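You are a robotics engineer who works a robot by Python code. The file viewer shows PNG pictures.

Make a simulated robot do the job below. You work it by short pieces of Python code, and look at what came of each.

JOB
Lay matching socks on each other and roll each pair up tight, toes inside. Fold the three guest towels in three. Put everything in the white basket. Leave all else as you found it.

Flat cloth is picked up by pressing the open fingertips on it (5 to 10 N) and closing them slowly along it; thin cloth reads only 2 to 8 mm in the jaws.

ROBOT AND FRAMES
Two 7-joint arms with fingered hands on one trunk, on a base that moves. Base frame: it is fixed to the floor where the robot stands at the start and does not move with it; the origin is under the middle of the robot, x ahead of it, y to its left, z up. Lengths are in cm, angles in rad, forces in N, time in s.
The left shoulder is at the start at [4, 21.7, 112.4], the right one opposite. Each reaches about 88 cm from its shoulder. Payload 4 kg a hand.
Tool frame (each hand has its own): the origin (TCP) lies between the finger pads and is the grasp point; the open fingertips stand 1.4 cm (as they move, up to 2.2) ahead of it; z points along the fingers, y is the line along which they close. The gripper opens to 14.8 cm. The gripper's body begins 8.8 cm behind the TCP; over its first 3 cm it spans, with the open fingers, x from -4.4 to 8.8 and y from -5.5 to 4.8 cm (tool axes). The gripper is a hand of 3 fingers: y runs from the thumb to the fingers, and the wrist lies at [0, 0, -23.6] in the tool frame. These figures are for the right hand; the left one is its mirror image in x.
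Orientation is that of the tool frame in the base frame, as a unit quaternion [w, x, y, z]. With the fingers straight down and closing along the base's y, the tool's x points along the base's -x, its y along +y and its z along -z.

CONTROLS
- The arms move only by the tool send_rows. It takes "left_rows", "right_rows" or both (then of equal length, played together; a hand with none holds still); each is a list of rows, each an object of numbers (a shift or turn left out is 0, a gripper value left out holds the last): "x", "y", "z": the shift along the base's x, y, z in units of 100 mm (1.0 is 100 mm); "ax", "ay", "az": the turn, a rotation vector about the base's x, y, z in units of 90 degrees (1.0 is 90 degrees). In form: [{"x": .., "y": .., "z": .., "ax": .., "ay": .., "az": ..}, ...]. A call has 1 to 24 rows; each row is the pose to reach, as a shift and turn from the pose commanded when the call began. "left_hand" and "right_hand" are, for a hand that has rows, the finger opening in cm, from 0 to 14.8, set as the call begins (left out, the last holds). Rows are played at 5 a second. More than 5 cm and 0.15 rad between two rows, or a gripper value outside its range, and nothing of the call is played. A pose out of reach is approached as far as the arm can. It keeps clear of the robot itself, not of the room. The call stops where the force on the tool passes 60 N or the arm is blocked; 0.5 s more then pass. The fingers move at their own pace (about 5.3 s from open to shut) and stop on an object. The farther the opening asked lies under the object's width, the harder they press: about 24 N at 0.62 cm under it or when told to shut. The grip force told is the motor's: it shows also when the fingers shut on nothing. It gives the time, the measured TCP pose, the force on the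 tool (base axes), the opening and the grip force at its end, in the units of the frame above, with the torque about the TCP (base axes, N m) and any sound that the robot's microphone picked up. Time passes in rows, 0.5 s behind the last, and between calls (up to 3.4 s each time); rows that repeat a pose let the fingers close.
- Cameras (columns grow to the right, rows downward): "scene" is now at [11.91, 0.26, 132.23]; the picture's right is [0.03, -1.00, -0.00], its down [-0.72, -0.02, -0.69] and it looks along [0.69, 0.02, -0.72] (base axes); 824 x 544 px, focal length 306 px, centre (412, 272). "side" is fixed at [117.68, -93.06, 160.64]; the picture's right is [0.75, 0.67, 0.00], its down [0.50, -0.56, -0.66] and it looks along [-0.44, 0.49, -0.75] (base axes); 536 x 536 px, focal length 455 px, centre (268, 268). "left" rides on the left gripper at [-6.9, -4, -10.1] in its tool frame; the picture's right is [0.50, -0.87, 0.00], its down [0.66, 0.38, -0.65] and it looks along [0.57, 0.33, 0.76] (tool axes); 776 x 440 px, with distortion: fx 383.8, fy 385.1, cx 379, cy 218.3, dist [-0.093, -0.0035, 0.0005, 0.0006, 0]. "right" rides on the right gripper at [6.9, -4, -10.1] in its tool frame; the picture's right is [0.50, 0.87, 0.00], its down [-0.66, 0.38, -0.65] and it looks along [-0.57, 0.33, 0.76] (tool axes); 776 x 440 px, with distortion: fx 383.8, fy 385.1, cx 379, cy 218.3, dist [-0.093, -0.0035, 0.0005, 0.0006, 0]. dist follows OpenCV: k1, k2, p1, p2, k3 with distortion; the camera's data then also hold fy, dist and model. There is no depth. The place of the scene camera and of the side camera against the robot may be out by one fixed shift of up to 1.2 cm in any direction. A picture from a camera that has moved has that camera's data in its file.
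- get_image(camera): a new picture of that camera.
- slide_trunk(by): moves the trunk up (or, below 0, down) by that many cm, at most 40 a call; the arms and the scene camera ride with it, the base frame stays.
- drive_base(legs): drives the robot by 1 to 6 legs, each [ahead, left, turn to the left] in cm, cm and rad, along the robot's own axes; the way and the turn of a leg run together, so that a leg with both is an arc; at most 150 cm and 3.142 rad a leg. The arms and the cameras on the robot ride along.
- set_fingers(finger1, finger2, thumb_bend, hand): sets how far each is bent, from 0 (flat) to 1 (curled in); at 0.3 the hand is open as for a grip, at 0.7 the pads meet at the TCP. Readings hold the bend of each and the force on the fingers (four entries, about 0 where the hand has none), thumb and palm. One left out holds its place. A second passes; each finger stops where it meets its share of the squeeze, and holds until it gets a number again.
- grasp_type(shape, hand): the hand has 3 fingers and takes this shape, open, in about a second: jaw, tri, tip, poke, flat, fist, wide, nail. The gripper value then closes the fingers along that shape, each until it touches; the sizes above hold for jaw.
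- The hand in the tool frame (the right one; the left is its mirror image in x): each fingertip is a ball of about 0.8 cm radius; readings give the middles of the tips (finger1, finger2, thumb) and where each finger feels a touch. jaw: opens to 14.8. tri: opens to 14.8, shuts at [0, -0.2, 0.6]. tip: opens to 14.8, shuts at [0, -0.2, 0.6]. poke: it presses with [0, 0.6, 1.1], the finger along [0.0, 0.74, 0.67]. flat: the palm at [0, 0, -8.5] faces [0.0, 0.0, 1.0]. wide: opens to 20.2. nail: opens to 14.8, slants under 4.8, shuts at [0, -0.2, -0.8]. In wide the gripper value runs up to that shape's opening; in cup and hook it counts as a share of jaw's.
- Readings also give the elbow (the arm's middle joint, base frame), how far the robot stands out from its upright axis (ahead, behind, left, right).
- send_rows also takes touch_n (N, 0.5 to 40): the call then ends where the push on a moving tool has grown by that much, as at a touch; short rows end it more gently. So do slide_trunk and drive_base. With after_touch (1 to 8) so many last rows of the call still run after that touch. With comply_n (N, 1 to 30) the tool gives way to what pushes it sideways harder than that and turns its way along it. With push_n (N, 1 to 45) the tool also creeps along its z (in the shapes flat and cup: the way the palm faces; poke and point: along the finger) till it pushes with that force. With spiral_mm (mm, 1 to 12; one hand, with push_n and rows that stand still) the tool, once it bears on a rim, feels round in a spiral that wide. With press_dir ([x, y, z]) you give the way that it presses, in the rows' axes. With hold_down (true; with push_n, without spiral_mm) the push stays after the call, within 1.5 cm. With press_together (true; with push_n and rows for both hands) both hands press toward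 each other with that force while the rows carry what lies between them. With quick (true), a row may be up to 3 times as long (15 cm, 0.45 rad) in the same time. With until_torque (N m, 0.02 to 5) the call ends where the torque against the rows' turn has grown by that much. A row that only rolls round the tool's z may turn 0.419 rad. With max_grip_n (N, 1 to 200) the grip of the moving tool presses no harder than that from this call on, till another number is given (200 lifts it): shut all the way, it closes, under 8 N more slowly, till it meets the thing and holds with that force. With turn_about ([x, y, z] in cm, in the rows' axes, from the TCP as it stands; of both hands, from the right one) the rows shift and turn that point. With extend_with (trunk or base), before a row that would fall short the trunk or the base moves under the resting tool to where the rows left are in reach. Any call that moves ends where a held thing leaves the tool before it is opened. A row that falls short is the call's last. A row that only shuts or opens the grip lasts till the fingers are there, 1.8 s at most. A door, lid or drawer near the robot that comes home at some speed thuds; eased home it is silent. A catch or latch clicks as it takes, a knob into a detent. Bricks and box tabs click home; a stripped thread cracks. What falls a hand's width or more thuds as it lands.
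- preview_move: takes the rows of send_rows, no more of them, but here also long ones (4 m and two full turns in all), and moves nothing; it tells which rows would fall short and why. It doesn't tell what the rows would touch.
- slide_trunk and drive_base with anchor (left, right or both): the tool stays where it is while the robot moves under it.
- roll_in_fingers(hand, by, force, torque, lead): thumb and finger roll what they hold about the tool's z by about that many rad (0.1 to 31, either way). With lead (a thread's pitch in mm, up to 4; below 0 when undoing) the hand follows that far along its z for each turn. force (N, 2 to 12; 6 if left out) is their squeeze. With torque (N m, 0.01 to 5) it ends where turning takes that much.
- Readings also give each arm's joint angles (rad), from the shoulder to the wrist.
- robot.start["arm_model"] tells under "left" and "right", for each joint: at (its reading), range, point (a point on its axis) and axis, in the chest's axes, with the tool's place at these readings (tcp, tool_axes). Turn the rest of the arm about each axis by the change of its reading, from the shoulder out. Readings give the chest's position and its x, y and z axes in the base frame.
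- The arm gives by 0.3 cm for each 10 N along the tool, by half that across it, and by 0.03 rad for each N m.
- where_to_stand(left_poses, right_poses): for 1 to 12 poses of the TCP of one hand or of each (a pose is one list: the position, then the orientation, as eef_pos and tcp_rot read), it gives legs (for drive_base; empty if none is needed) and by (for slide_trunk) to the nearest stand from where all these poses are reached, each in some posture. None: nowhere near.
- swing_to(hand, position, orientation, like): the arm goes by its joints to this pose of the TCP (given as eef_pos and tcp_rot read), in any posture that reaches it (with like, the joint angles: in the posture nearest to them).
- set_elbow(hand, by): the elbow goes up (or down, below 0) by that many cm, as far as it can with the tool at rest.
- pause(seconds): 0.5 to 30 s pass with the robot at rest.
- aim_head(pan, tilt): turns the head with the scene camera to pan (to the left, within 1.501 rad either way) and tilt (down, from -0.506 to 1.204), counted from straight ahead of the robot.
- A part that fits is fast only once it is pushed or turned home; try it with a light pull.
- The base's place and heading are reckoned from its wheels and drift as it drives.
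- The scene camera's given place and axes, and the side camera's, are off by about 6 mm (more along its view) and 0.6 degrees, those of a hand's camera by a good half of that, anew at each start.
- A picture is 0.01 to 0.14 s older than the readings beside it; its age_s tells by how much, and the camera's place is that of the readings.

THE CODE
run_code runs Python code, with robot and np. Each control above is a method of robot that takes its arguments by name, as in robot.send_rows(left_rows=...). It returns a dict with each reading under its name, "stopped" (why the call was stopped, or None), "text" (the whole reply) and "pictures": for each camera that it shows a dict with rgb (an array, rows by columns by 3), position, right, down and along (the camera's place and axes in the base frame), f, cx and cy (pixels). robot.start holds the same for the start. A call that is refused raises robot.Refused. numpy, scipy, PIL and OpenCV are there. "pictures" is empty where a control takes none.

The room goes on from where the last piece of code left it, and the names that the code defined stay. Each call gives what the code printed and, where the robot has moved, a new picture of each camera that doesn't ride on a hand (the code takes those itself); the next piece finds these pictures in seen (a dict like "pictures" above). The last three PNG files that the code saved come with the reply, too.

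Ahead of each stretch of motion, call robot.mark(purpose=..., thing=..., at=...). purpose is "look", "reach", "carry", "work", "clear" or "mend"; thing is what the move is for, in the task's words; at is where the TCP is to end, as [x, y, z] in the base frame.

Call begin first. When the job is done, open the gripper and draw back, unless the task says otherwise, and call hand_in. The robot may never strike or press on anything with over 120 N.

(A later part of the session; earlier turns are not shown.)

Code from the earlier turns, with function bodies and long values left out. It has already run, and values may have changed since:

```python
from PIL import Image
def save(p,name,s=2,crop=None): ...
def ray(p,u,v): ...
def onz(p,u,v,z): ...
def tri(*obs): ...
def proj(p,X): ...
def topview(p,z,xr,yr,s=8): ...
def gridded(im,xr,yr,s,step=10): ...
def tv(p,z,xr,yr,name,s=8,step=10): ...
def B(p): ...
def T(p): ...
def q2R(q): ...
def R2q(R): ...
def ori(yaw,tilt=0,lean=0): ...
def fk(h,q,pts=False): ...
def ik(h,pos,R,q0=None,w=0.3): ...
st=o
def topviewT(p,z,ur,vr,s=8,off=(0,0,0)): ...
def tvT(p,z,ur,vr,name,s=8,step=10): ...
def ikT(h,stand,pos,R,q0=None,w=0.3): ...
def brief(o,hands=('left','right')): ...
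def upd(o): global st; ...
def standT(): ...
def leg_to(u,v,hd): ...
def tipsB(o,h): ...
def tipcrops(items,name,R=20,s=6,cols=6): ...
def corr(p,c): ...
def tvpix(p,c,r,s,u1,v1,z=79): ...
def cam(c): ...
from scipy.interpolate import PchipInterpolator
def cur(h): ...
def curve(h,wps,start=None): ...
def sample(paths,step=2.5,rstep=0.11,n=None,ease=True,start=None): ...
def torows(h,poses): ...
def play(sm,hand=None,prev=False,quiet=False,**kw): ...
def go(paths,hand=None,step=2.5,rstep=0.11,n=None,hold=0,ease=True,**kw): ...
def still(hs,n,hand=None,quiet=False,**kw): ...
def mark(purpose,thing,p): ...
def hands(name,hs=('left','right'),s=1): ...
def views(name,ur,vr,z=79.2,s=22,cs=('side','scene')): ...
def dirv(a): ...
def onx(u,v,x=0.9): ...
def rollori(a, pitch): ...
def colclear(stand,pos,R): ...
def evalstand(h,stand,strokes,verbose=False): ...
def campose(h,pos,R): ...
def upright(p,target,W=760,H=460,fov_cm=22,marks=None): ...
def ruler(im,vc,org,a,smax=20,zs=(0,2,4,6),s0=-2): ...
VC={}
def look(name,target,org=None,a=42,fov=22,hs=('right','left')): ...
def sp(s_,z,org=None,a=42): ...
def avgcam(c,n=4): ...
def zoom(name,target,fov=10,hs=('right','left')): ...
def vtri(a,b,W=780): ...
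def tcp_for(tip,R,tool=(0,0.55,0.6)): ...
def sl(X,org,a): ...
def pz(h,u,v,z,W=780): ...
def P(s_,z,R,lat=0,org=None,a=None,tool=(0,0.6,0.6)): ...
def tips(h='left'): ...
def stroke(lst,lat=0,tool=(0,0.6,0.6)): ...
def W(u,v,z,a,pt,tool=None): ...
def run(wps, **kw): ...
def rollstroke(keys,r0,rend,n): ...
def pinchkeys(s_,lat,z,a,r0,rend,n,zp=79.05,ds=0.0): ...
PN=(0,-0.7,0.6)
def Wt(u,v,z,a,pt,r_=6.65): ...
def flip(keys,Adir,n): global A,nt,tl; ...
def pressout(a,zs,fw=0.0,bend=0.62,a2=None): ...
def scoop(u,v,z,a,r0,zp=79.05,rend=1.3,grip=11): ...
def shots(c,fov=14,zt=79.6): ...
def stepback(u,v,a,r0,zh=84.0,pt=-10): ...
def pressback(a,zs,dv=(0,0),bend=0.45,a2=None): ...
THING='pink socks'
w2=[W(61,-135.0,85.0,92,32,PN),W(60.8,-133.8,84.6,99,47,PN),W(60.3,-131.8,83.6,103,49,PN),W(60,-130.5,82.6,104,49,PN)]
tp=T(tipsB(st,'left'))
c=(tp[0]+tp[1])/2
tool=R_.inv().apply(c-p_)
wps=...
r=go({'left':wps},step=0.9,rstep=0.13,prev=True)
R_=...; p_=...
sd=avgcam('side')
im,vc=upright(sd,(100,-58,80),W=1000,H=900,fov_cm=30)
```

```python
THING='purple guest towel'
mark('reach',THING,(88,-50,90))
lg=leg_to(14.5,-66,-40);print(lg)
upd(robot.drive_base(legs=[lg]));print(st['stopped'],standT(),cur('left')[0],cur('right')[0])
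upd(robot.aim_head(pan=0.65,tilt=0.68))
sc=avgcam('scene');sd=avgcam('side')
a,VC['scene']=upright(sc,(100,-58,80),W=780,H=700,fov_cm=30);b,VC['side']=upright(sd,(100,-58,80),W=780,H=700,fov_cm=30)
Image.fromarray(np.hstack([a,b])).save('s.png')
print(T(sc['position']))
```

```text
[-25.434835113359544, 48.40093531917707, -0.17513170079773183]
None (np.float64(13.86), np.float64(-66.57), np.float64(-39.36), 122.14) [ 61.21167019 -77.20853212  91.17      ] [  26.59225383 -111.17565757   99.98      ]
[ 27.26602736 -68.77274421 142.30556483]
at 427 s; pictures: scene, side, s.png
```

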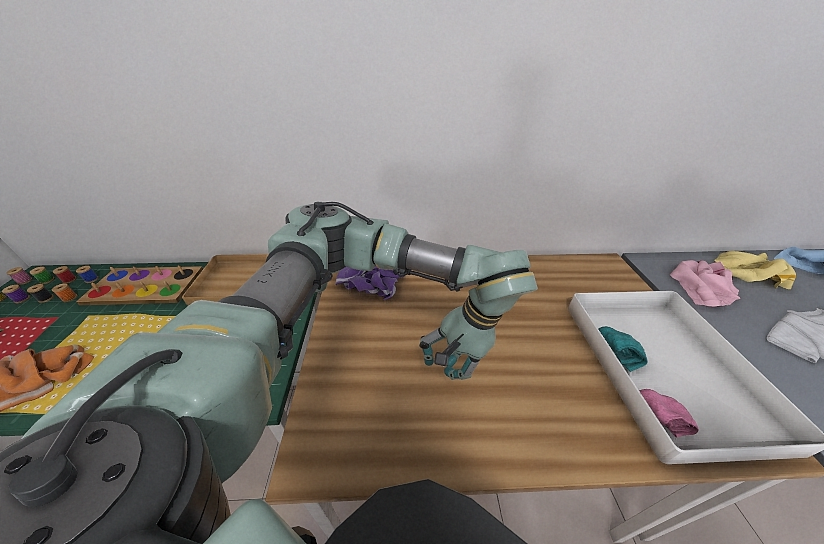

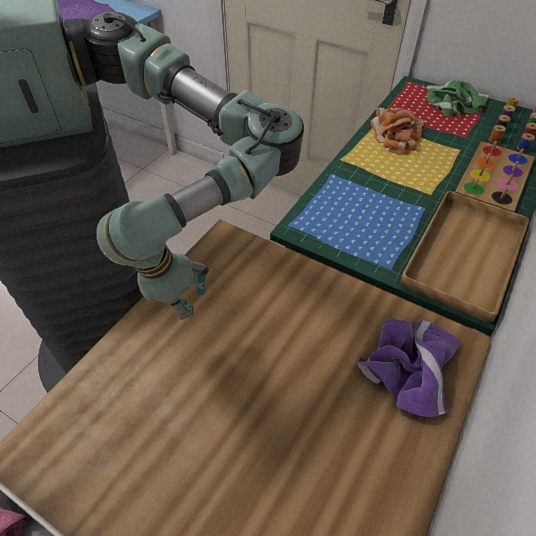

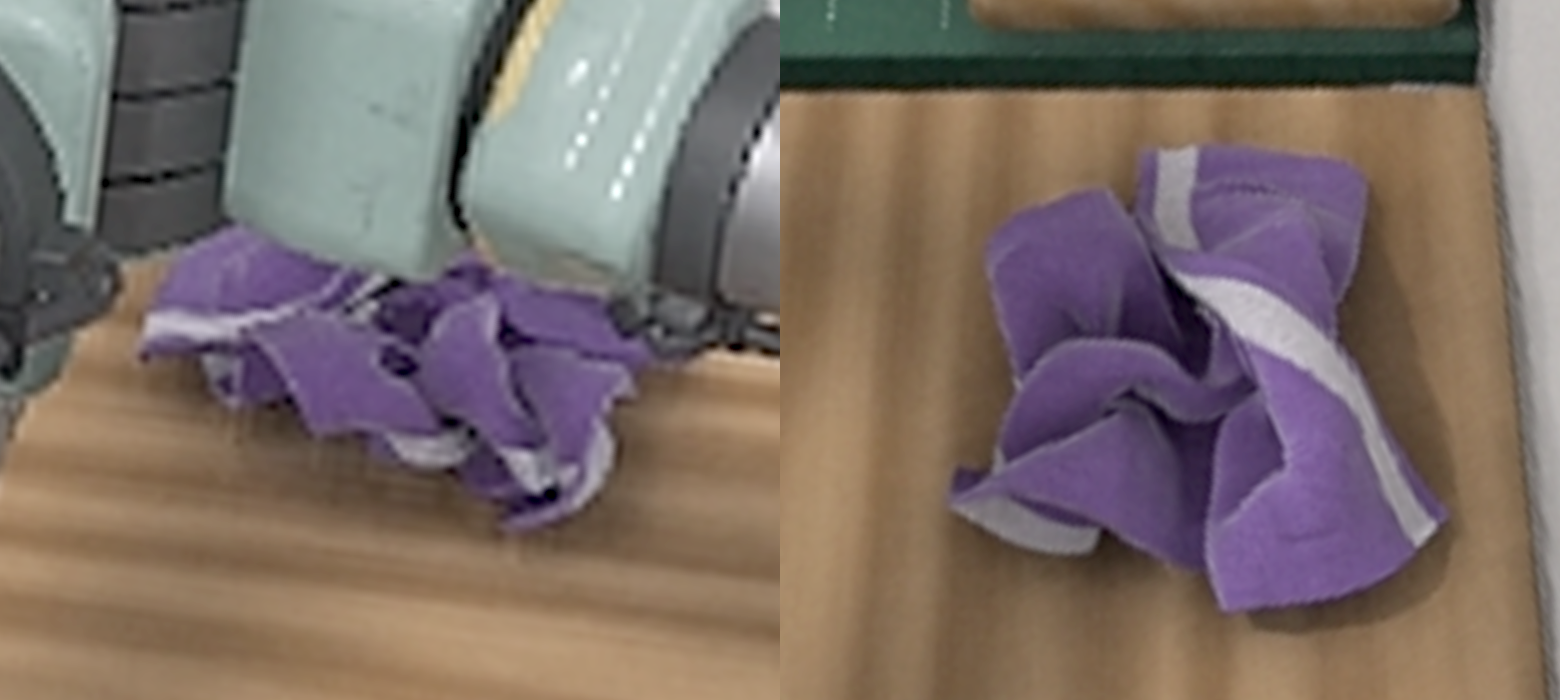

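```python
def tr2(c1,p1,c2,p2):
    X,e=tri((VC[c1],*p1),(VC[c2],*p2));return T(X).round(2),np.round(e,2)
print('C2',tr2('scene',(140,357),'side',(1143-780,150)))
print('stripe end',tr2('scene',(146,324),'side',(1178-780,148)))
print('stripe mid',tr2('scene',(255,318),'side',(1180-780,248)))
print('lobe',tr2('scene',(245,332),'side',(1108-780,190)))
print('lobe2',tr2('scene',(312,432),'side',(990-780,245)))
print(pz.__doc__, T(onz(VC['scene'],500,527,78.3)), T(onz(VC['side'],950-780,500,82)))
for a_,pt in ((0,-40),(-20,-40),(-45,-40),(-90,-40)):
    evalstand('left',(13.86,-66.57,-39.36,122),[((90,-47,88),a_,pt),((100,-49,82.5),a_,pt)],True)
```

```text
C2 (array([ 98.9 , -48.2 ,  79.61]), array([0.27, 0.27]))
stripe end (array([100.36, -48.22,  79.95]), array([0.14, 0.14]))
stripe mid (array([100.55, -52.88,  80.21]), array([0.35, 0.35]))
lobe (array([ 97.53, -52.66,  82.61]), array([0.35, 0.35]))
lobe2 (array([ 92.9 , -55.69,  82.53]), array([0.76, 0.76]))
None [ 92.69482677 -63.13753031  78.3       ] [ 92.00927174 -65.80561119  82.        ]
   (90, -47, 88) 0 -40 [ 1.05  1.47 -1.52  1.72 -2.75  0.99  1.16] 0.0 35.8
   (100, -49, 82.5) 0 -40 [ 1.02  1.17 -1.47  1.11 -2.47  0.74  0.9 ] 0.0 44.3
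   (90, -47, 88) -20 -40 [ 1.04  1.55 -1.55  1.64 -2.4   0.58  0.77] 0.0 39.1
   (100, -49, 82.5) -20 -40 [ 0.98  1.21 -1.46  1.01 -1.81  0.47  0.14] 0.0 47.1
   (90, -47, 88) -45 -40 [ 1.03  1.54 -1.55  1.4  -1.19  0.47 -0.71] 0.0 45.0
   (100, -49, 82.5) -45 -40 [ 0.96  1.09 -1.34  0.54 -0.98  0.84 -1.34] 0.0 52.6
   (90, -47, 88) -90 -40 [ 1.06  1.11 -1.34  0.32 -1.27  1.75 -2.4 ] 0.0 53.3
   (100, -49, 82.5) -90 -40 [ 1.06  0.96 -1.33  0.19 -1.16  1.39 -2.27] 6.51 61.7
at 427 s; pictures: none, as the robot has not moved
```

```python
im=np.hstack([tvT(sd,z,(80,116),(-60,-26),None,20,5) for z in (78.0,81.5)]);Image.fromarray(im).save('v0.png')
PD=(0,0.6,0.6)
wps=[(np.array([76,-60,92.]),rollori(35,-28)),W(90,-47.8,87,-8,-42,PD),W(94.8,-47.5,83.0,-18,-46,PD)]
r=go({'left':wps},step=2.6,rstep=0.13,prev=True)
if 'every row is in reach' in r['text']:
    mark('reach',THING,wps[-1][0])
    go({'left':wps},step=2.6,rstep=0.13)
    print(T(tipsB(st,'left')).round(2))
    lc=avgcam('left');sd=avgcam('side')
    a,VC['left']=upright(lc,(99,-50,80),W=780,H=700,fov_cm=18);b,VC['side']=upright(sd,(99,-50,80),W=780,H=700,fov_cm=24)
    Image.fromarray(np.hstack([a,b])).save('s.png')
    save(lc,'l.png')
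```

```text
20 rows; every row is in reach
left fingertips at the last pose, as now bent (base frame): [[102.1, -28.7, 83.1], [101.9, -30.3, 83.1], [104.7, -29.8, 85.9]]
t 431.9 stopped: None
  left T [ 94.83 -47.45  83.81] F [0.0, 0.0, 1.5] w 2.48 gf 0.1 bend [0.69, 0.69, 0.56] ff [0.0, 0.1, 0.1, 0.0, 0.0, 0.1] q [ 1.23  1.4  -1.94  1.4  -2.79  0.32  1.37]
[[ 95.18 -46.76  82.96]
 [ 94.64 -48.31  83.  ]
 [ 97.41 -48.33  85.85]]
at 432 s; pictures: scene, side, v0.png, s.png, l.png
```

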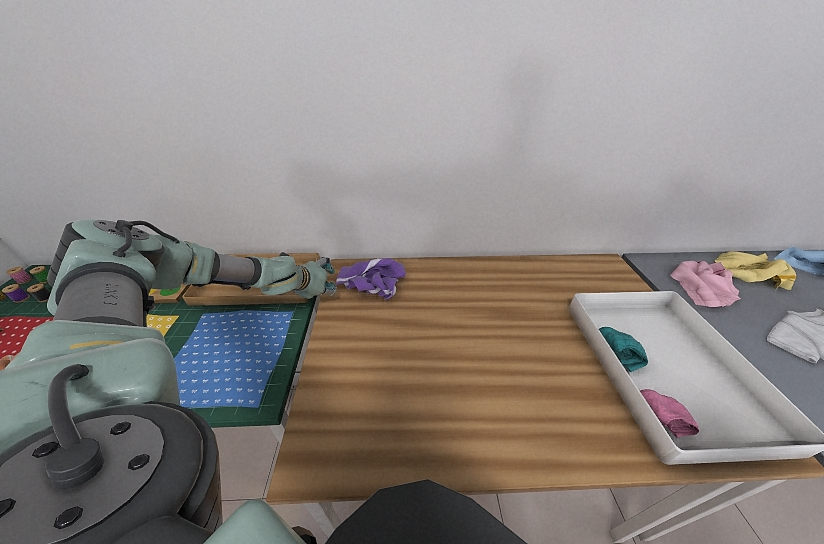

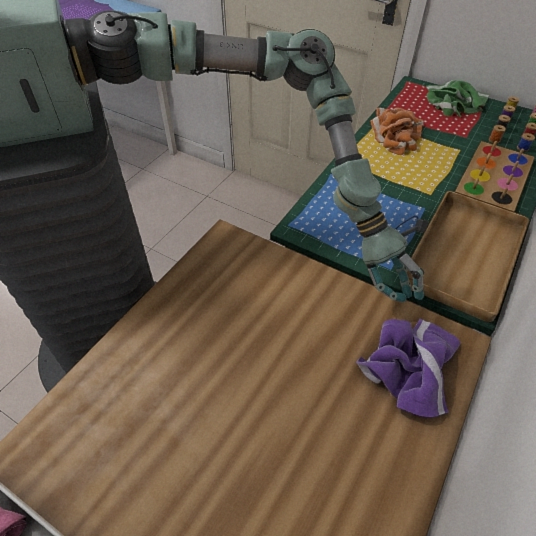

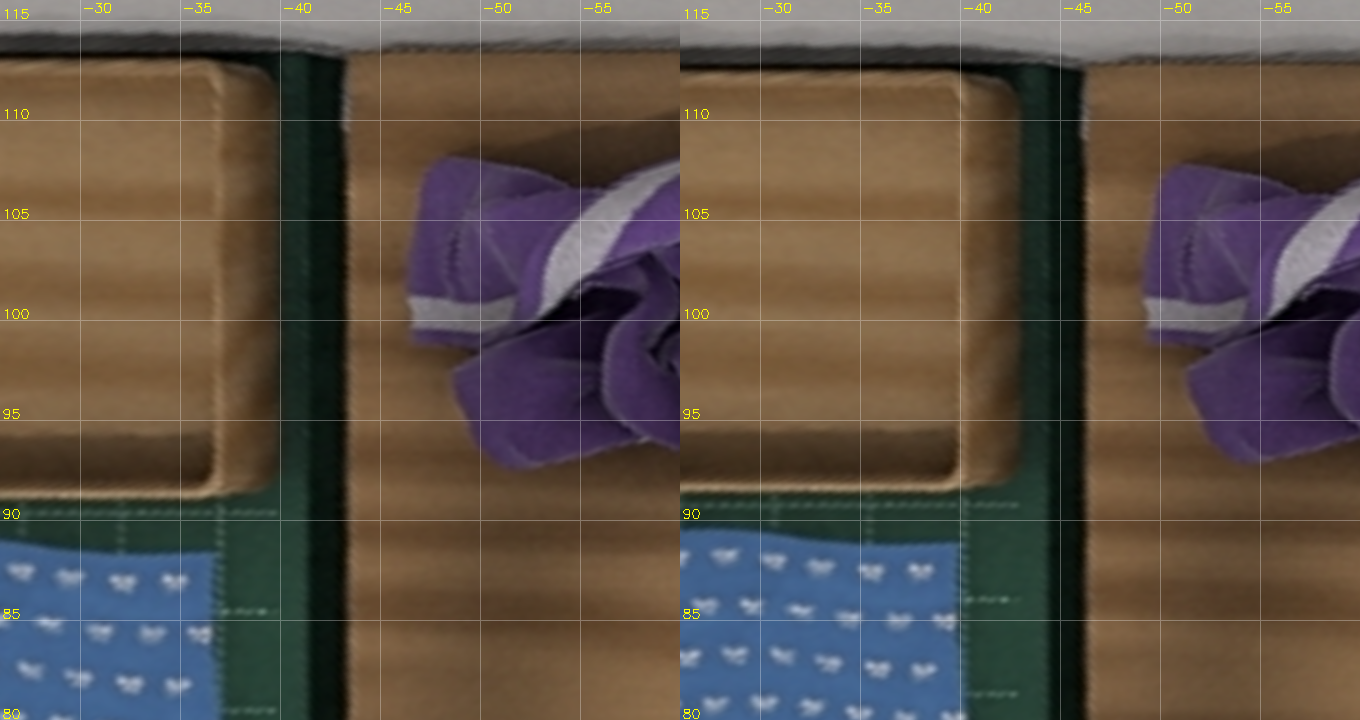

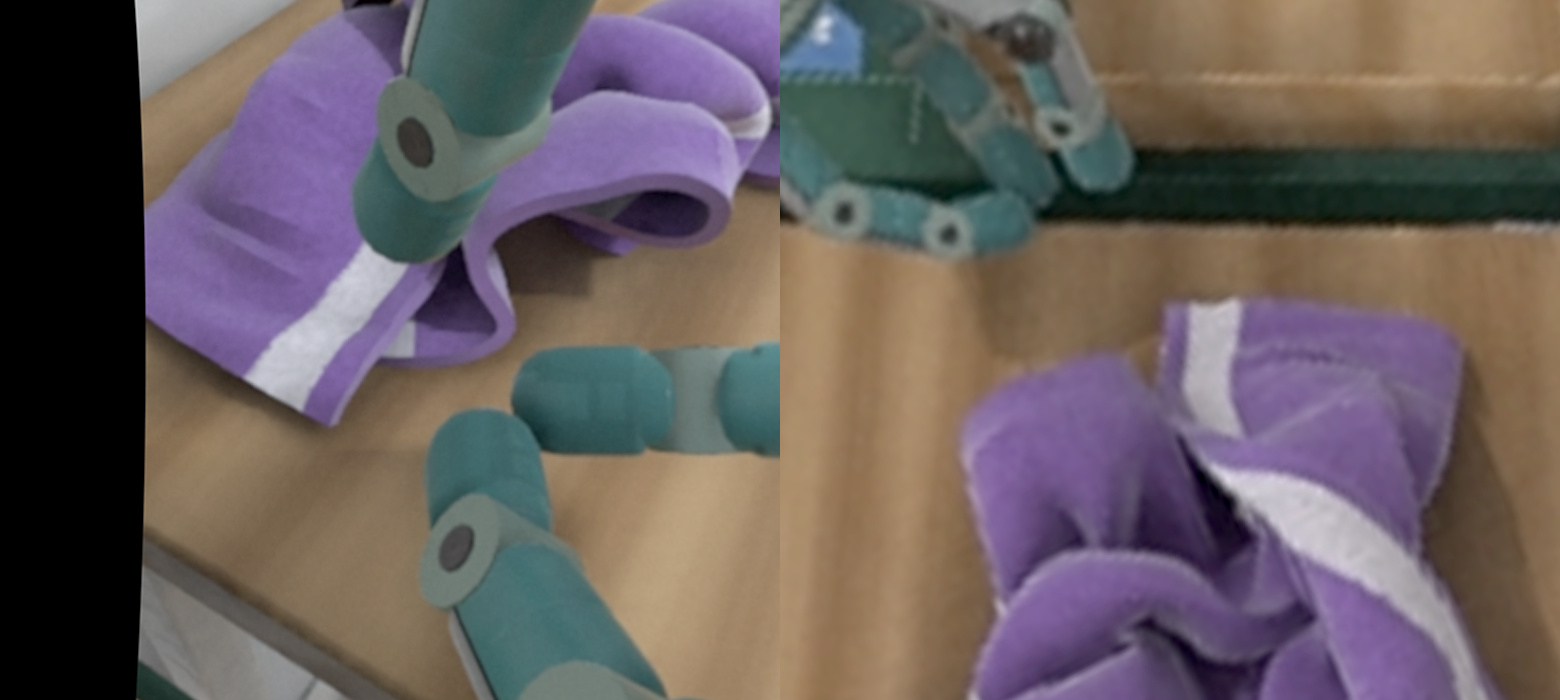

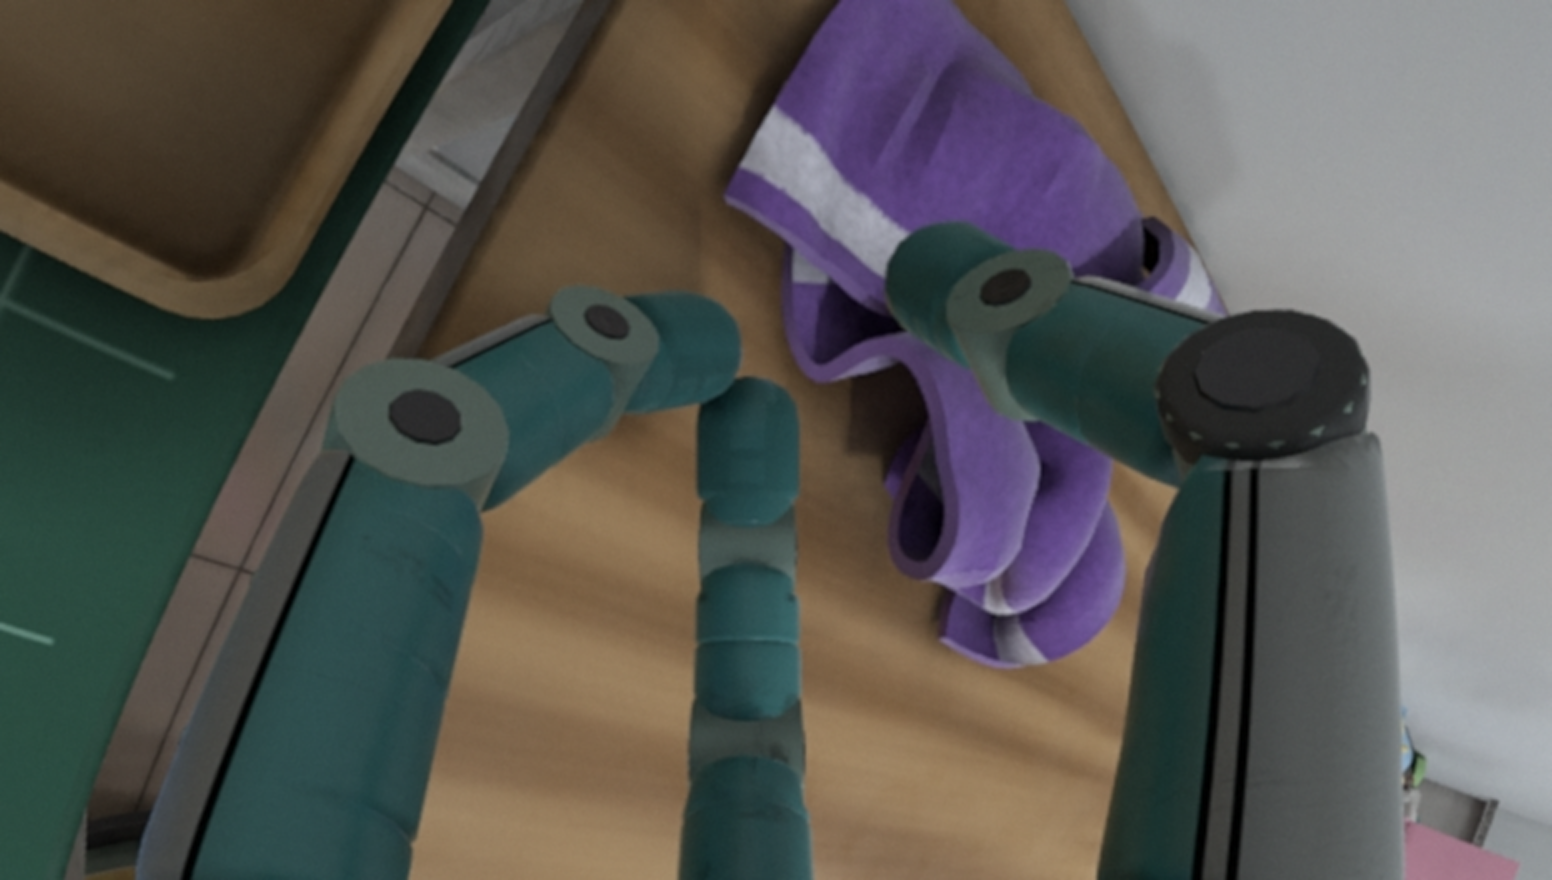

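```python
print('C2',tr2('left',(333,423),'side',(1167-780,304)))
print('stripe outer',tr2('left',(302,408),'side',(1190-780,302)))
print('stripe inner',tr2('left',(245,378),'side',(1240-780,299)))
for px in [(385,357),(480,355),(510,320)]: print(px,T(onz(VC['left'],*px,78.4)).round(2),T(onz(VC['left'],*px,79.0)).round(2))
for z in (79.6,80.2): print(T(onz(VC['left'],380,345,z)).round(2),T(onz(VC['left'],435,285,z)).round(2))
```

```text
C2 (array([ 99.  , -47.83,  79.62]), array([0.12, 0.12]))
stripe outer (array([ 99.74, -47.78,  79.7 ]), array([0.16, 0.16]))
stripe inner (array([101.3 , -47.73,  79.81]), array([0.15, 0.15]))
(385, 357) [ 99.72 -50.93  78.4 ] [ 99.45 -50.49  79.  ]
(480, 355) [ 97.68 -52.27  78.4 ] [ 97.49 -51.77  79.  ]
(510, 320) [ 97.57 -53.79  78.4 ] [ 97.38 -53.24  79.  ]
[ 99.47 -50.31  79.6 ] [ 99.36 -52.8   79.6 ]
[ 99.18 -49.86  80.2 ] [ 99.08 -52.24  80.2 ]
at 432 s; pictures: none, as the robot has not moved
```

```python
def keyrows(keys,r0,rend,n):
    K=np.array(keys,float);f=PchipInterpolator(K[:,0],K[:,1:]);out=[]
    for k in range(1,n+1):
        u,v,z,pt,a=f(k);out.append(Wt(u,v,z,a,pt,max(rend,r0-0.28*k)))
    return out
w0=Wt(100.3,-49.2,80.98,-18,-30,3.4)
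mark('reach',THING,w0[0])
go({'left':[Wt(99.0,-48.8,82.3,-18,-36,3.4),w0]},step=0.8)
print(T(tipsB(st,'left')).round(2))
sm=keyrows([(0,100.3,-49.2,80.98,-30,-18),(3,101.0,-49.4,80.8,-34,-18),(6,101.5,-49.55,80.9,-42,-18),(10,101.7,-49.65,81.2,-45,-18)],3.4,1.1,10)
play({'left':sm},hand={'left':0.0},max_grip_n=14)
print(T(tipsB(st,'left')).round(2))
lc=avgcam('left');sd=avgcam('side')
a,VC['left']=upright(lc,(100,-50,80),W=780,H=700,fov_cm=14);b,VC['side']=upright(sd,(99,-52,80),W=780,H=700,fov_cm=24)
Image.fromarray(np.hstack([a,b])).save('s.png')
```

```text
t 434.9 stopped: None
  left T [ 97.25 -48.2   79.87] F [0.3, -0.3, 1.0] w 2.48 gf 0.1 bend [0.69, 0.69, 0.56] ff [0.0, 0.0, 0.0, 0.1, 0.1, 0.1] q [ 1.36  1.16 -2.15  0.99 -1.37  0.43  0.06]
[[ 97.38 -47.45  79.02]
 [ 96.85 -49.    79.07]
 [100.27 -49.22  81.07]]
t 437.4 stopped: None
  left T [100.57 -49.25  80.86] F [-0.2, 0.0, 0.9] w 0.0 gf 13.9 bend [0.69, 0.69, 0.7] ff [0.0, 0.1, 0.0, 0.0, 0.0, 0.1] q [ 1.19  1.17 -1.97  1.   -2.04  0.13  0.8 ]
[[101.04 -48.9   79.87]
 [100.73 -49.78  79.92]
 [101.38 -49.51  80.78]]
at 438 s; pictures: scene, side, s.png
```

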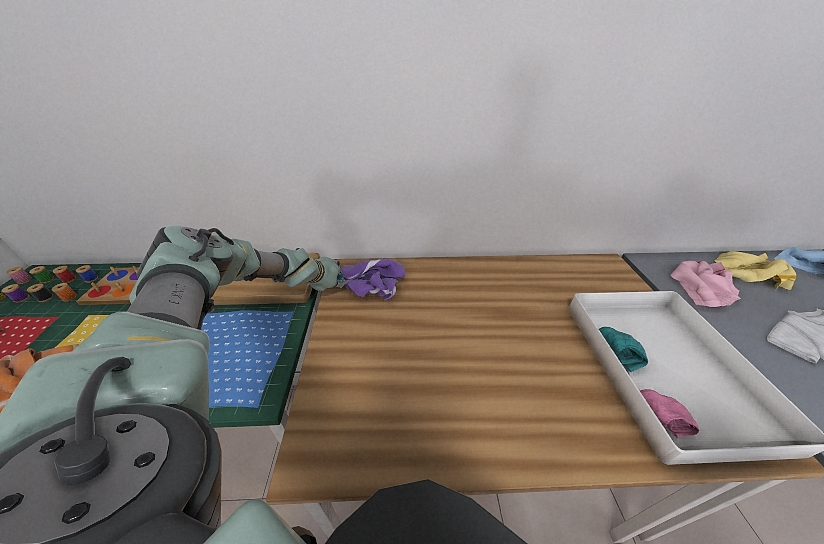

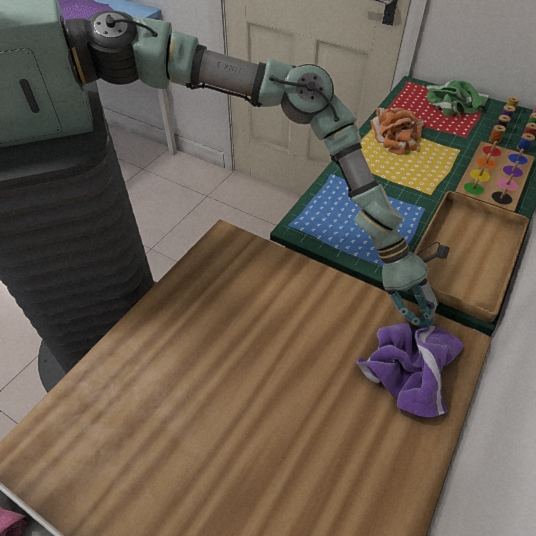

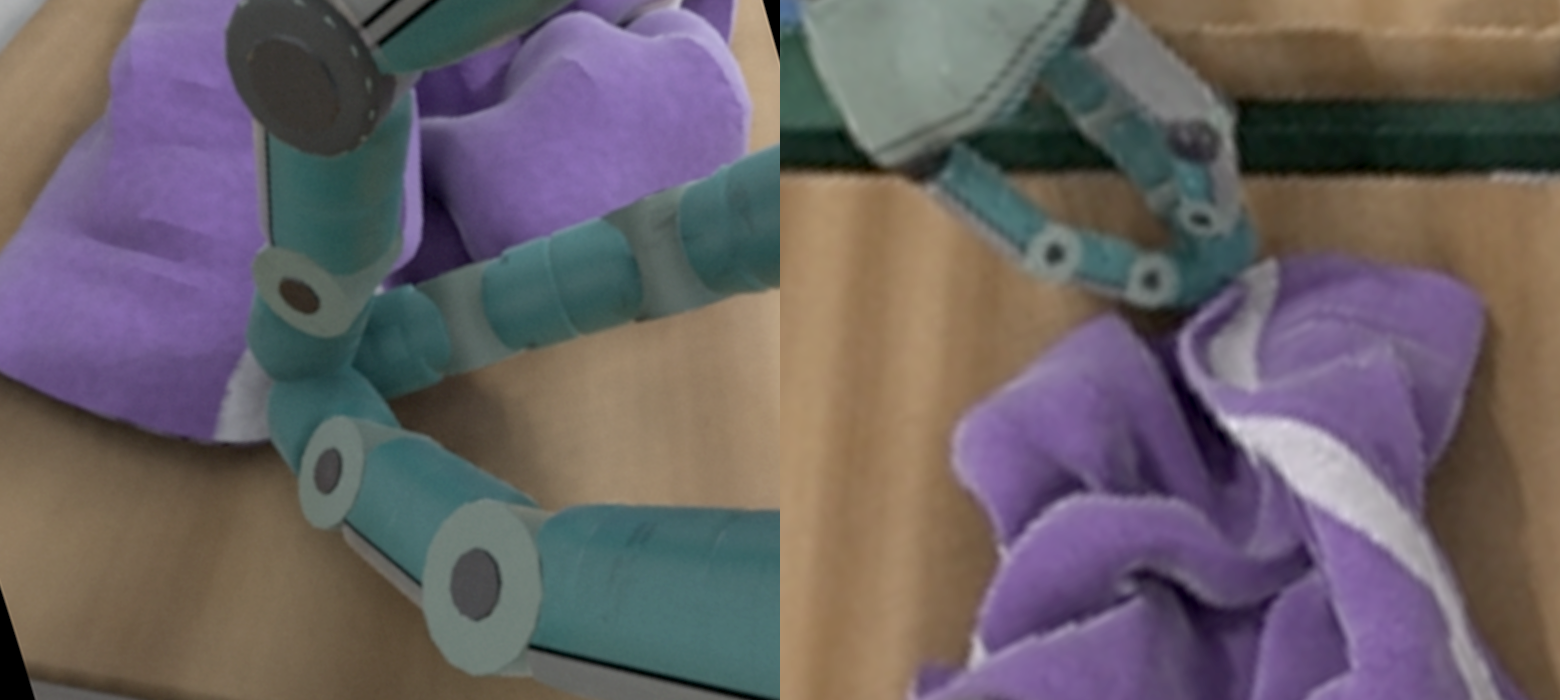

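```python
mark('mend',THING,cur('left')[0])
upd(robot.set_fingers(finger1=0.69,finger2=0.69,thumb_bend=0.52,hand='left'))
upd(robot.pause(seconds=0.5))
print(T(tipsB(st,'left')).round(2))
def pair(c1,c2,tg,f1,f2,name='s.png',W=780,H=700):
    a,VC[c1]=upright(avgcam(c1),tg,W=W,H=H,fov_cm=f1);b,VC[c2]=upright(avgcam(c2),tg,W=W,H=H,fov_cm=f2)
    Image.fromarray(np.hstack([a,b])).save(name)
pair('left','side',(101,-51,80.5),14,18)
```

```text
[[100.86 -48.56  79.98]
 [100.39 -50.16  80.05]
 [103.74 -50.4   83.37]]
at 441 s; pictures: scene, side, s.png
```

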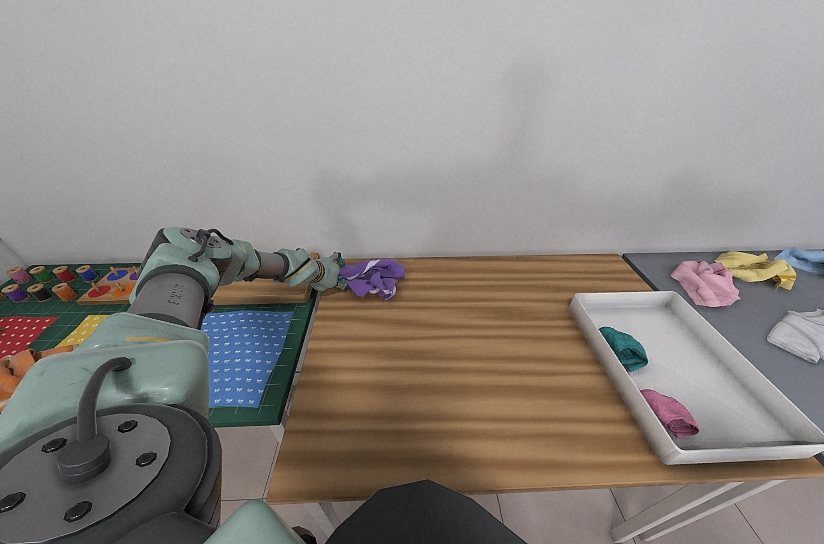

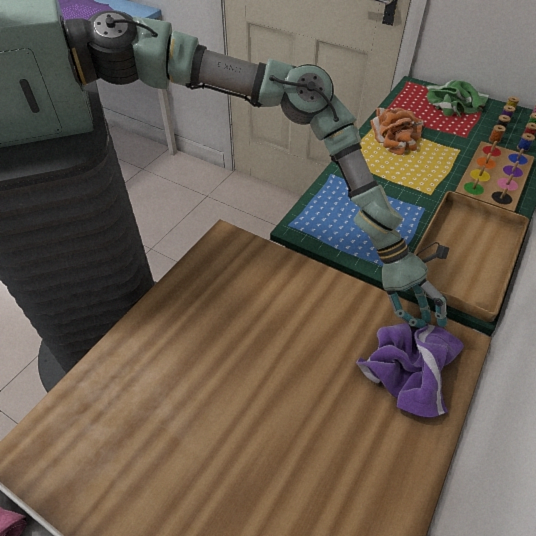

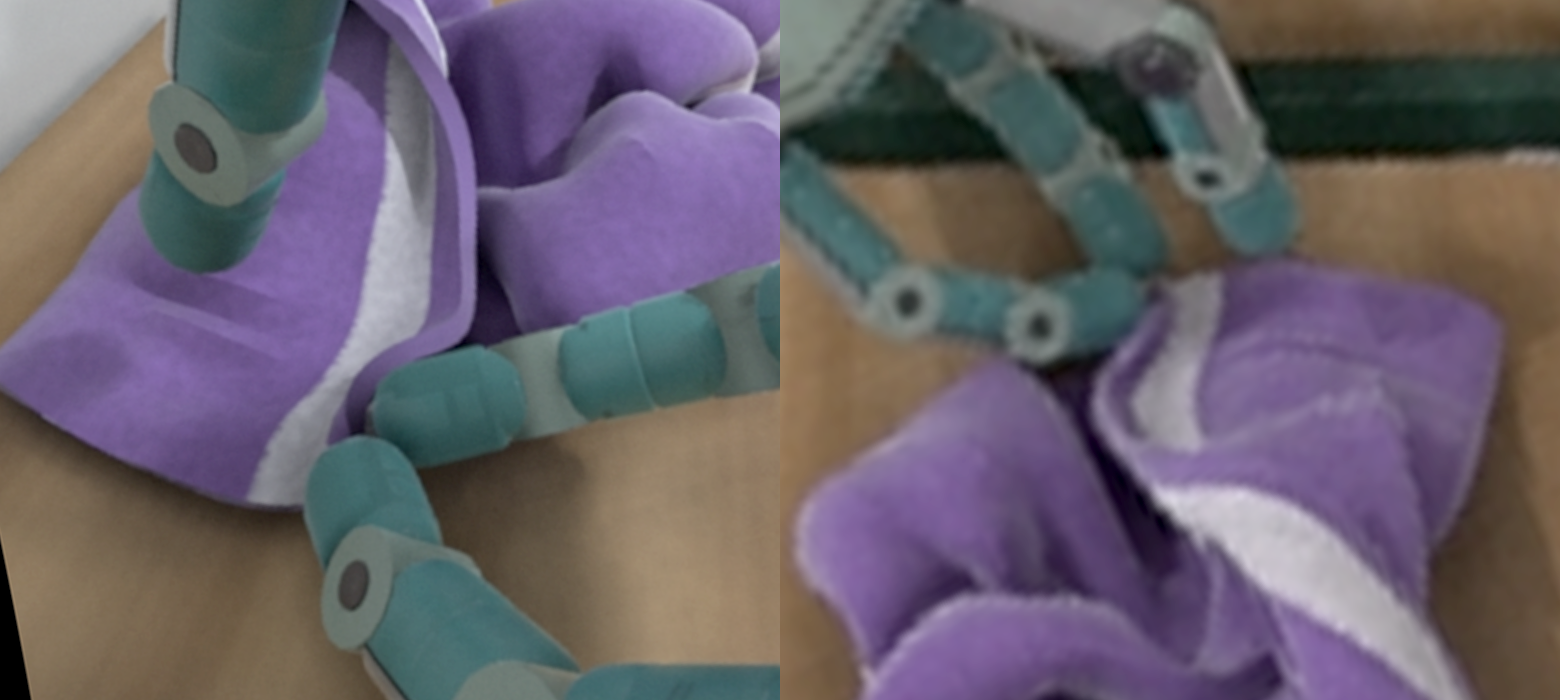

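```python
print('stripe end',tr2('left',(248,500),'side',(1222-780,277)))
print(T(onz(VC['left'],305,505,78.5)).round(2),T(onz(VC['left'],0,380,79.5)).round(2))
wps=[W(100.3,-49.3,81.4,-16,-45,PD),W(102.6,-49.9,81.6,-12,-45,PD),W(103.3,-50.1,80.3,-12,-45,PD)]
r=go({'left':wps+[W(103.3,-50.1,78.7,-12,-45,PD)]},step=0.9,prev=True)
if 'every row is in reach' in r['text']:
    mark('mend',THING,wps[-1][0])
    go({'left':wps},step=0.9)
    go({'left':[W(103.3,-50.1,78.7,-12,-45,PD)]},step=0.3,ease=False,touch_n=3)
    print(T(tipsB(st,'left')).round(2))
    pair('left','side',(102,-51,80),14,24)
```

```text
stripe end (array([102.47, -48.01,  79.5 ]), array([0.18, 0.18]))
[101.99 -48.71  78.5 ] [108.22 -49.28  79.5 ]
10 rows; every row is in reach
left fingertips at the last pose, as now bent (base frame): [[110.8, -29.6, 78.8], [110.7, -31.3, 78.8], [114.1, -30.5, 82.1]]
t 443.0 stopped: None
  left T [103.3  -50.12  81.13] F [-0.1, 0.5, 1.8] w 3.26 gf 0.0 bend [0.69, 0.69, 0.52] ff [0.1, 0.1, 0.0, 0.0, 0.1, 0.0] q [ 1.16  1.08 -1.89  0.86 -1.96  0.23  0.73]
t 444.8 stopped: stopped in row 6 (left hand): the force on the tool changed by as much as was asked; the commanded pose now lies on the row's line, as far along as the tool got
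  left T [103.31 -50.12  80.07] F [-0.7, 0.1, 3.8] w 3.16 gf 0.0 bend [0.7, 0.7, 0.52] ff [0.0, 0.0, 0.1, 0.0, 0.1, 0.0] q [ 1.14  1.06 -1.89  0.81 -1.88  0.2   0.68]
[[103.52 -49.35  79.4 ]
 [103.28 -50.96  79.52]
 [106.62 -50.81  82.61]]
at 445 s; pictures: scene, side, s.png
```

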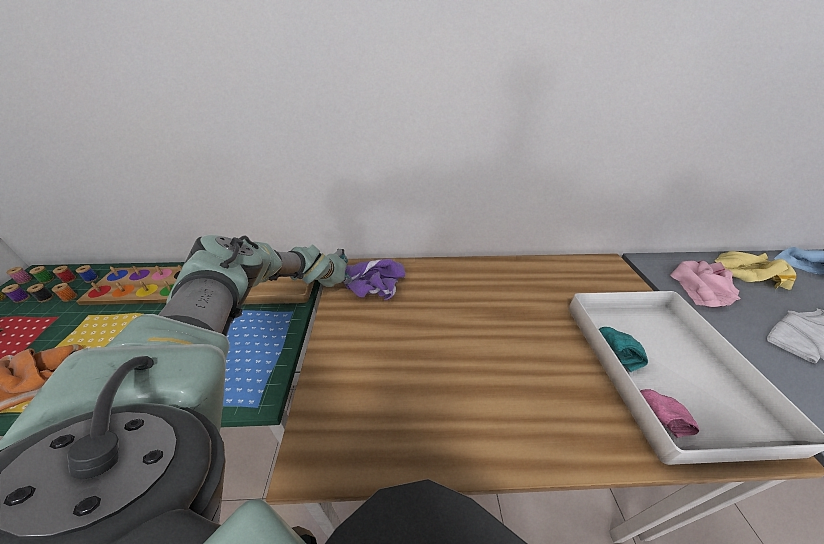

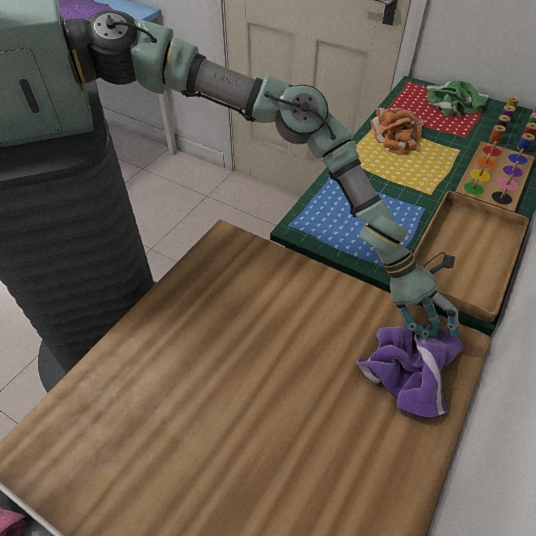

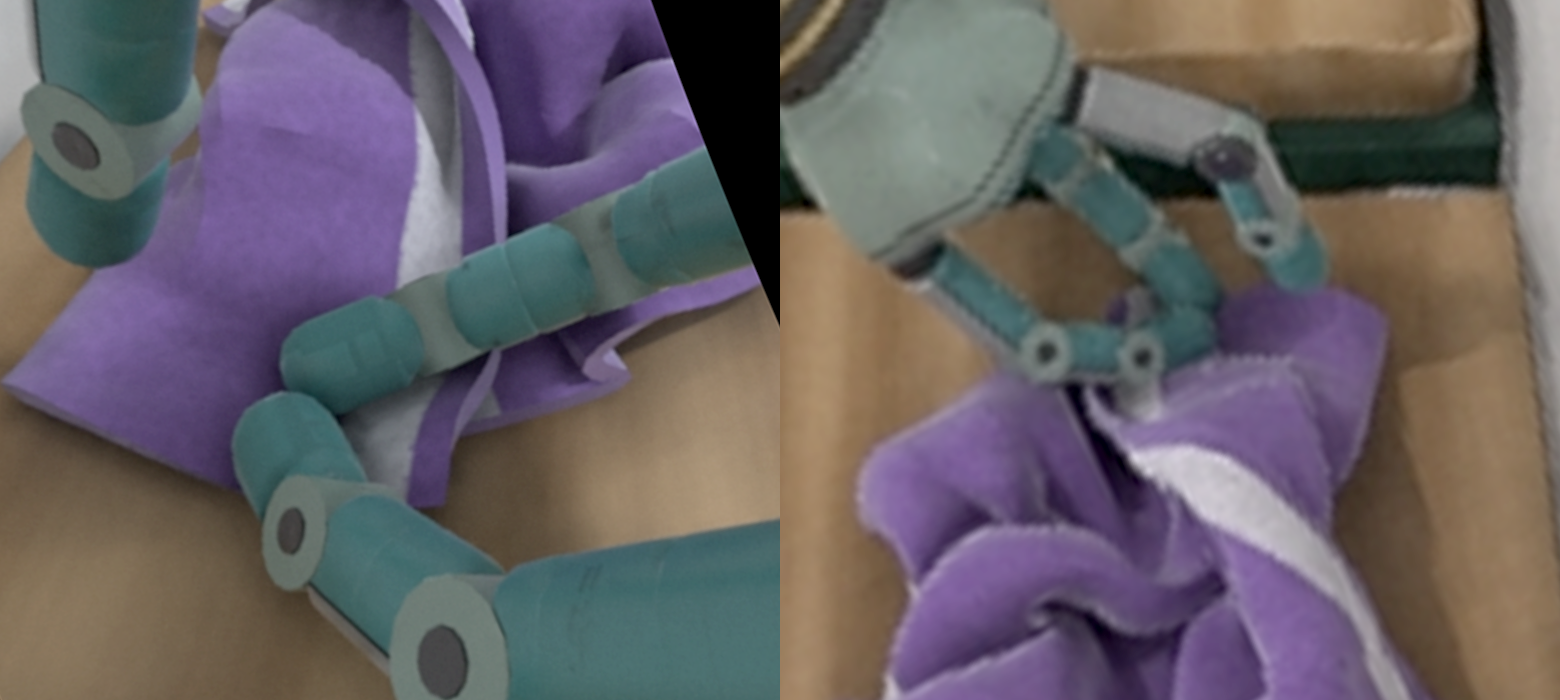

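```python
wps=[W(97,-50.8,79.25,-8,-38,PD),W(87,-53,79.2,0,-22,PD),W(78,-55.5,79.15,6,-12,PD)]
r=go({'left':wps},step=1.6,prev=True)
if 'every row is in reach' in r['text']:
    mark('work',THING,wps[-1][0])
    go({'left':wps},step=1.6)
    print(T(tipsB(st,'left')).round(2))
    pair('left','side',(80,-56,79),16,44)
```

```text
18 rows; every row is in reach
left fingertips at the last pose, as now bent (base frame): [[86.7, -39.5, 79.3], [87.3, -41.0, 79.3], [91.3, -39.0, 80.2]]
t 449.0 stopped: None
  left T [ 78.23 -55.47  80.01] F [1.4, 0.4, 3.2] w 3.16 gf 0.1 bend [0.7, 0.7, 0.52] ff [0.0, 0.0, 0.0, 0.1, 0.0, 0.1] q [ 1.31  1.28 -1.87  1.76 -2.34  1.18  1.14]
[[ 77.82 -54.71  79.43]
 [ 78.14 -56.32  79.47]
 [ 82.42 -55.02  80.32]]
at 449 s; pictures: scene, side, s.png
```

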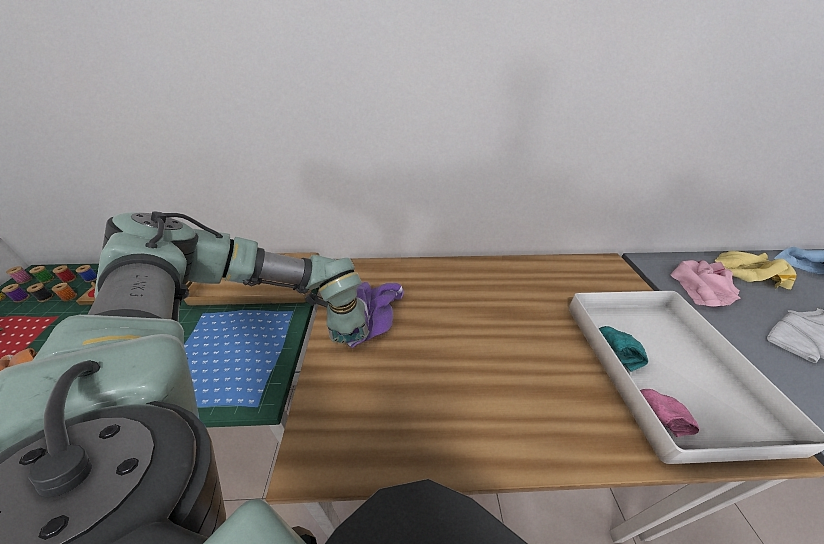

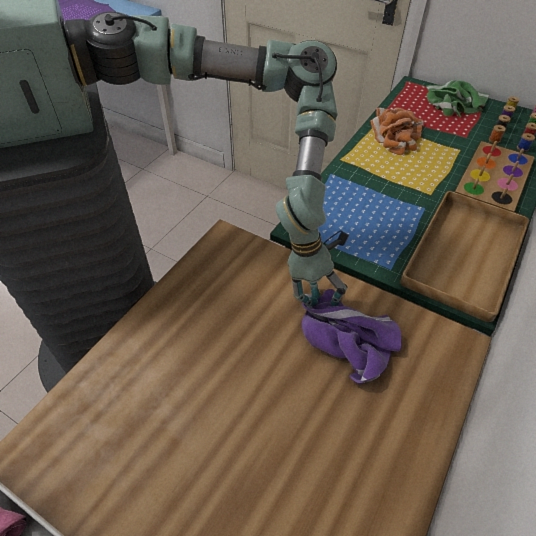

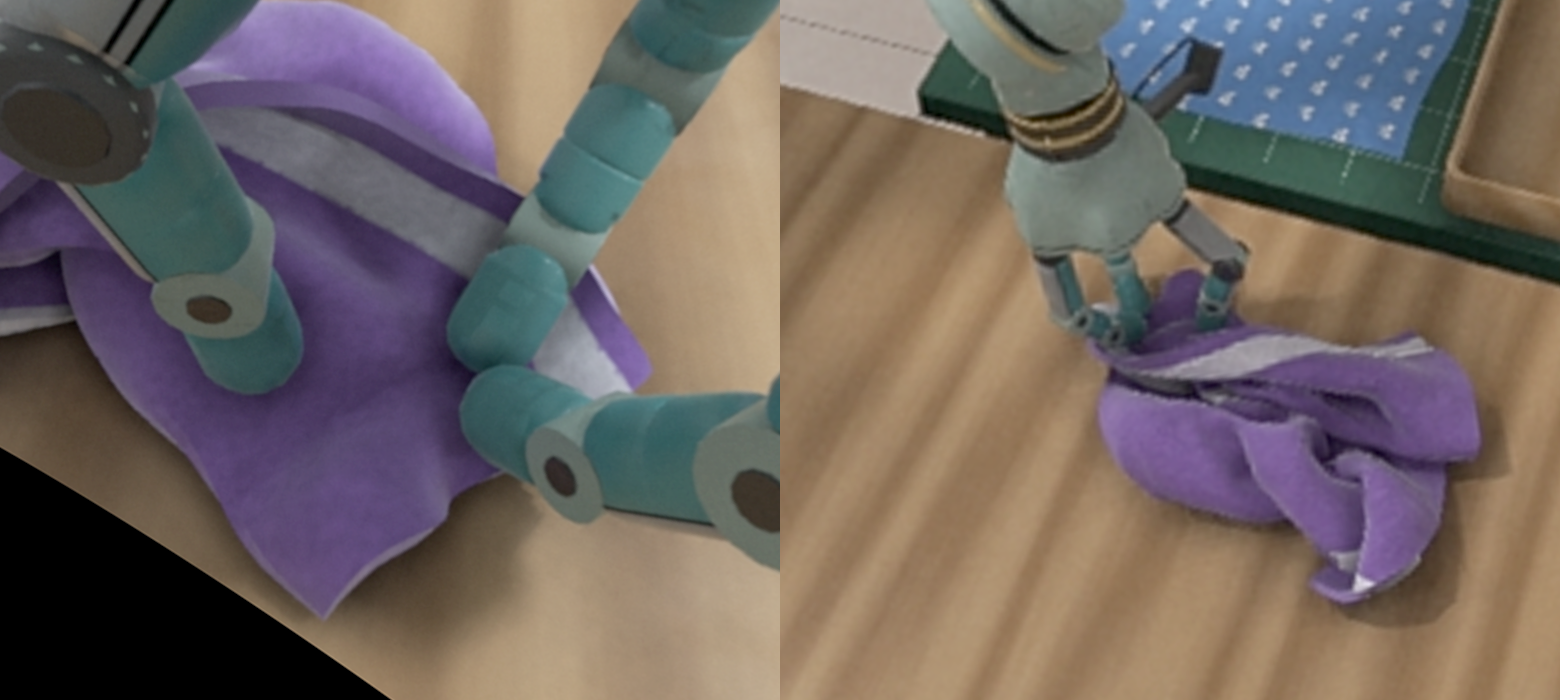

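```python
w=W(78,-55.5,79.2,6,-1,PD)
mark('work',THING,w[0])
go({'left':[w]},step=0.5,rstep=0.07)
still(('left',),14,hand={'left':0.0},push_n=7,max_grip_n=16)
print(T(tipsB(st,'left')).round(2))
pair('left','side',(80,-56,79),14,40)
```

```text
t 450.5 stopped: None
  left T [ 78.56 -55.48  79.97] F [-0.5, 0.7, 5.9] w 3.2 gf 0.1 bend [0.69, 0.7, 0.52] ff [0.0, 0.1, 0.0, 0.0, 0.0, 0.0] q [ 1.32  1.24 -1.84  1.55 -2.    1.23  0.8 ]
t 453.4 stopped: None
  left T [ 78.58 -55.51  79.98] F [0.1, -0.6, 6.8] w 1.16 gf 16.5 bend [0.7, 0.73, 0.62] ff [0.1, 0.1, 0.0, 0.0, 0.0, 0.0] q [ 1.32  1.24 -1.84  1.54 -2.    1.23  0.8 ]
[[ 78.21 -54.87  79.33]
 [ 78.7  -55.51  79.47]
 [ 80.68 -55.26  79.53]]
at 453 s; pictures: scene, side, s.png
```

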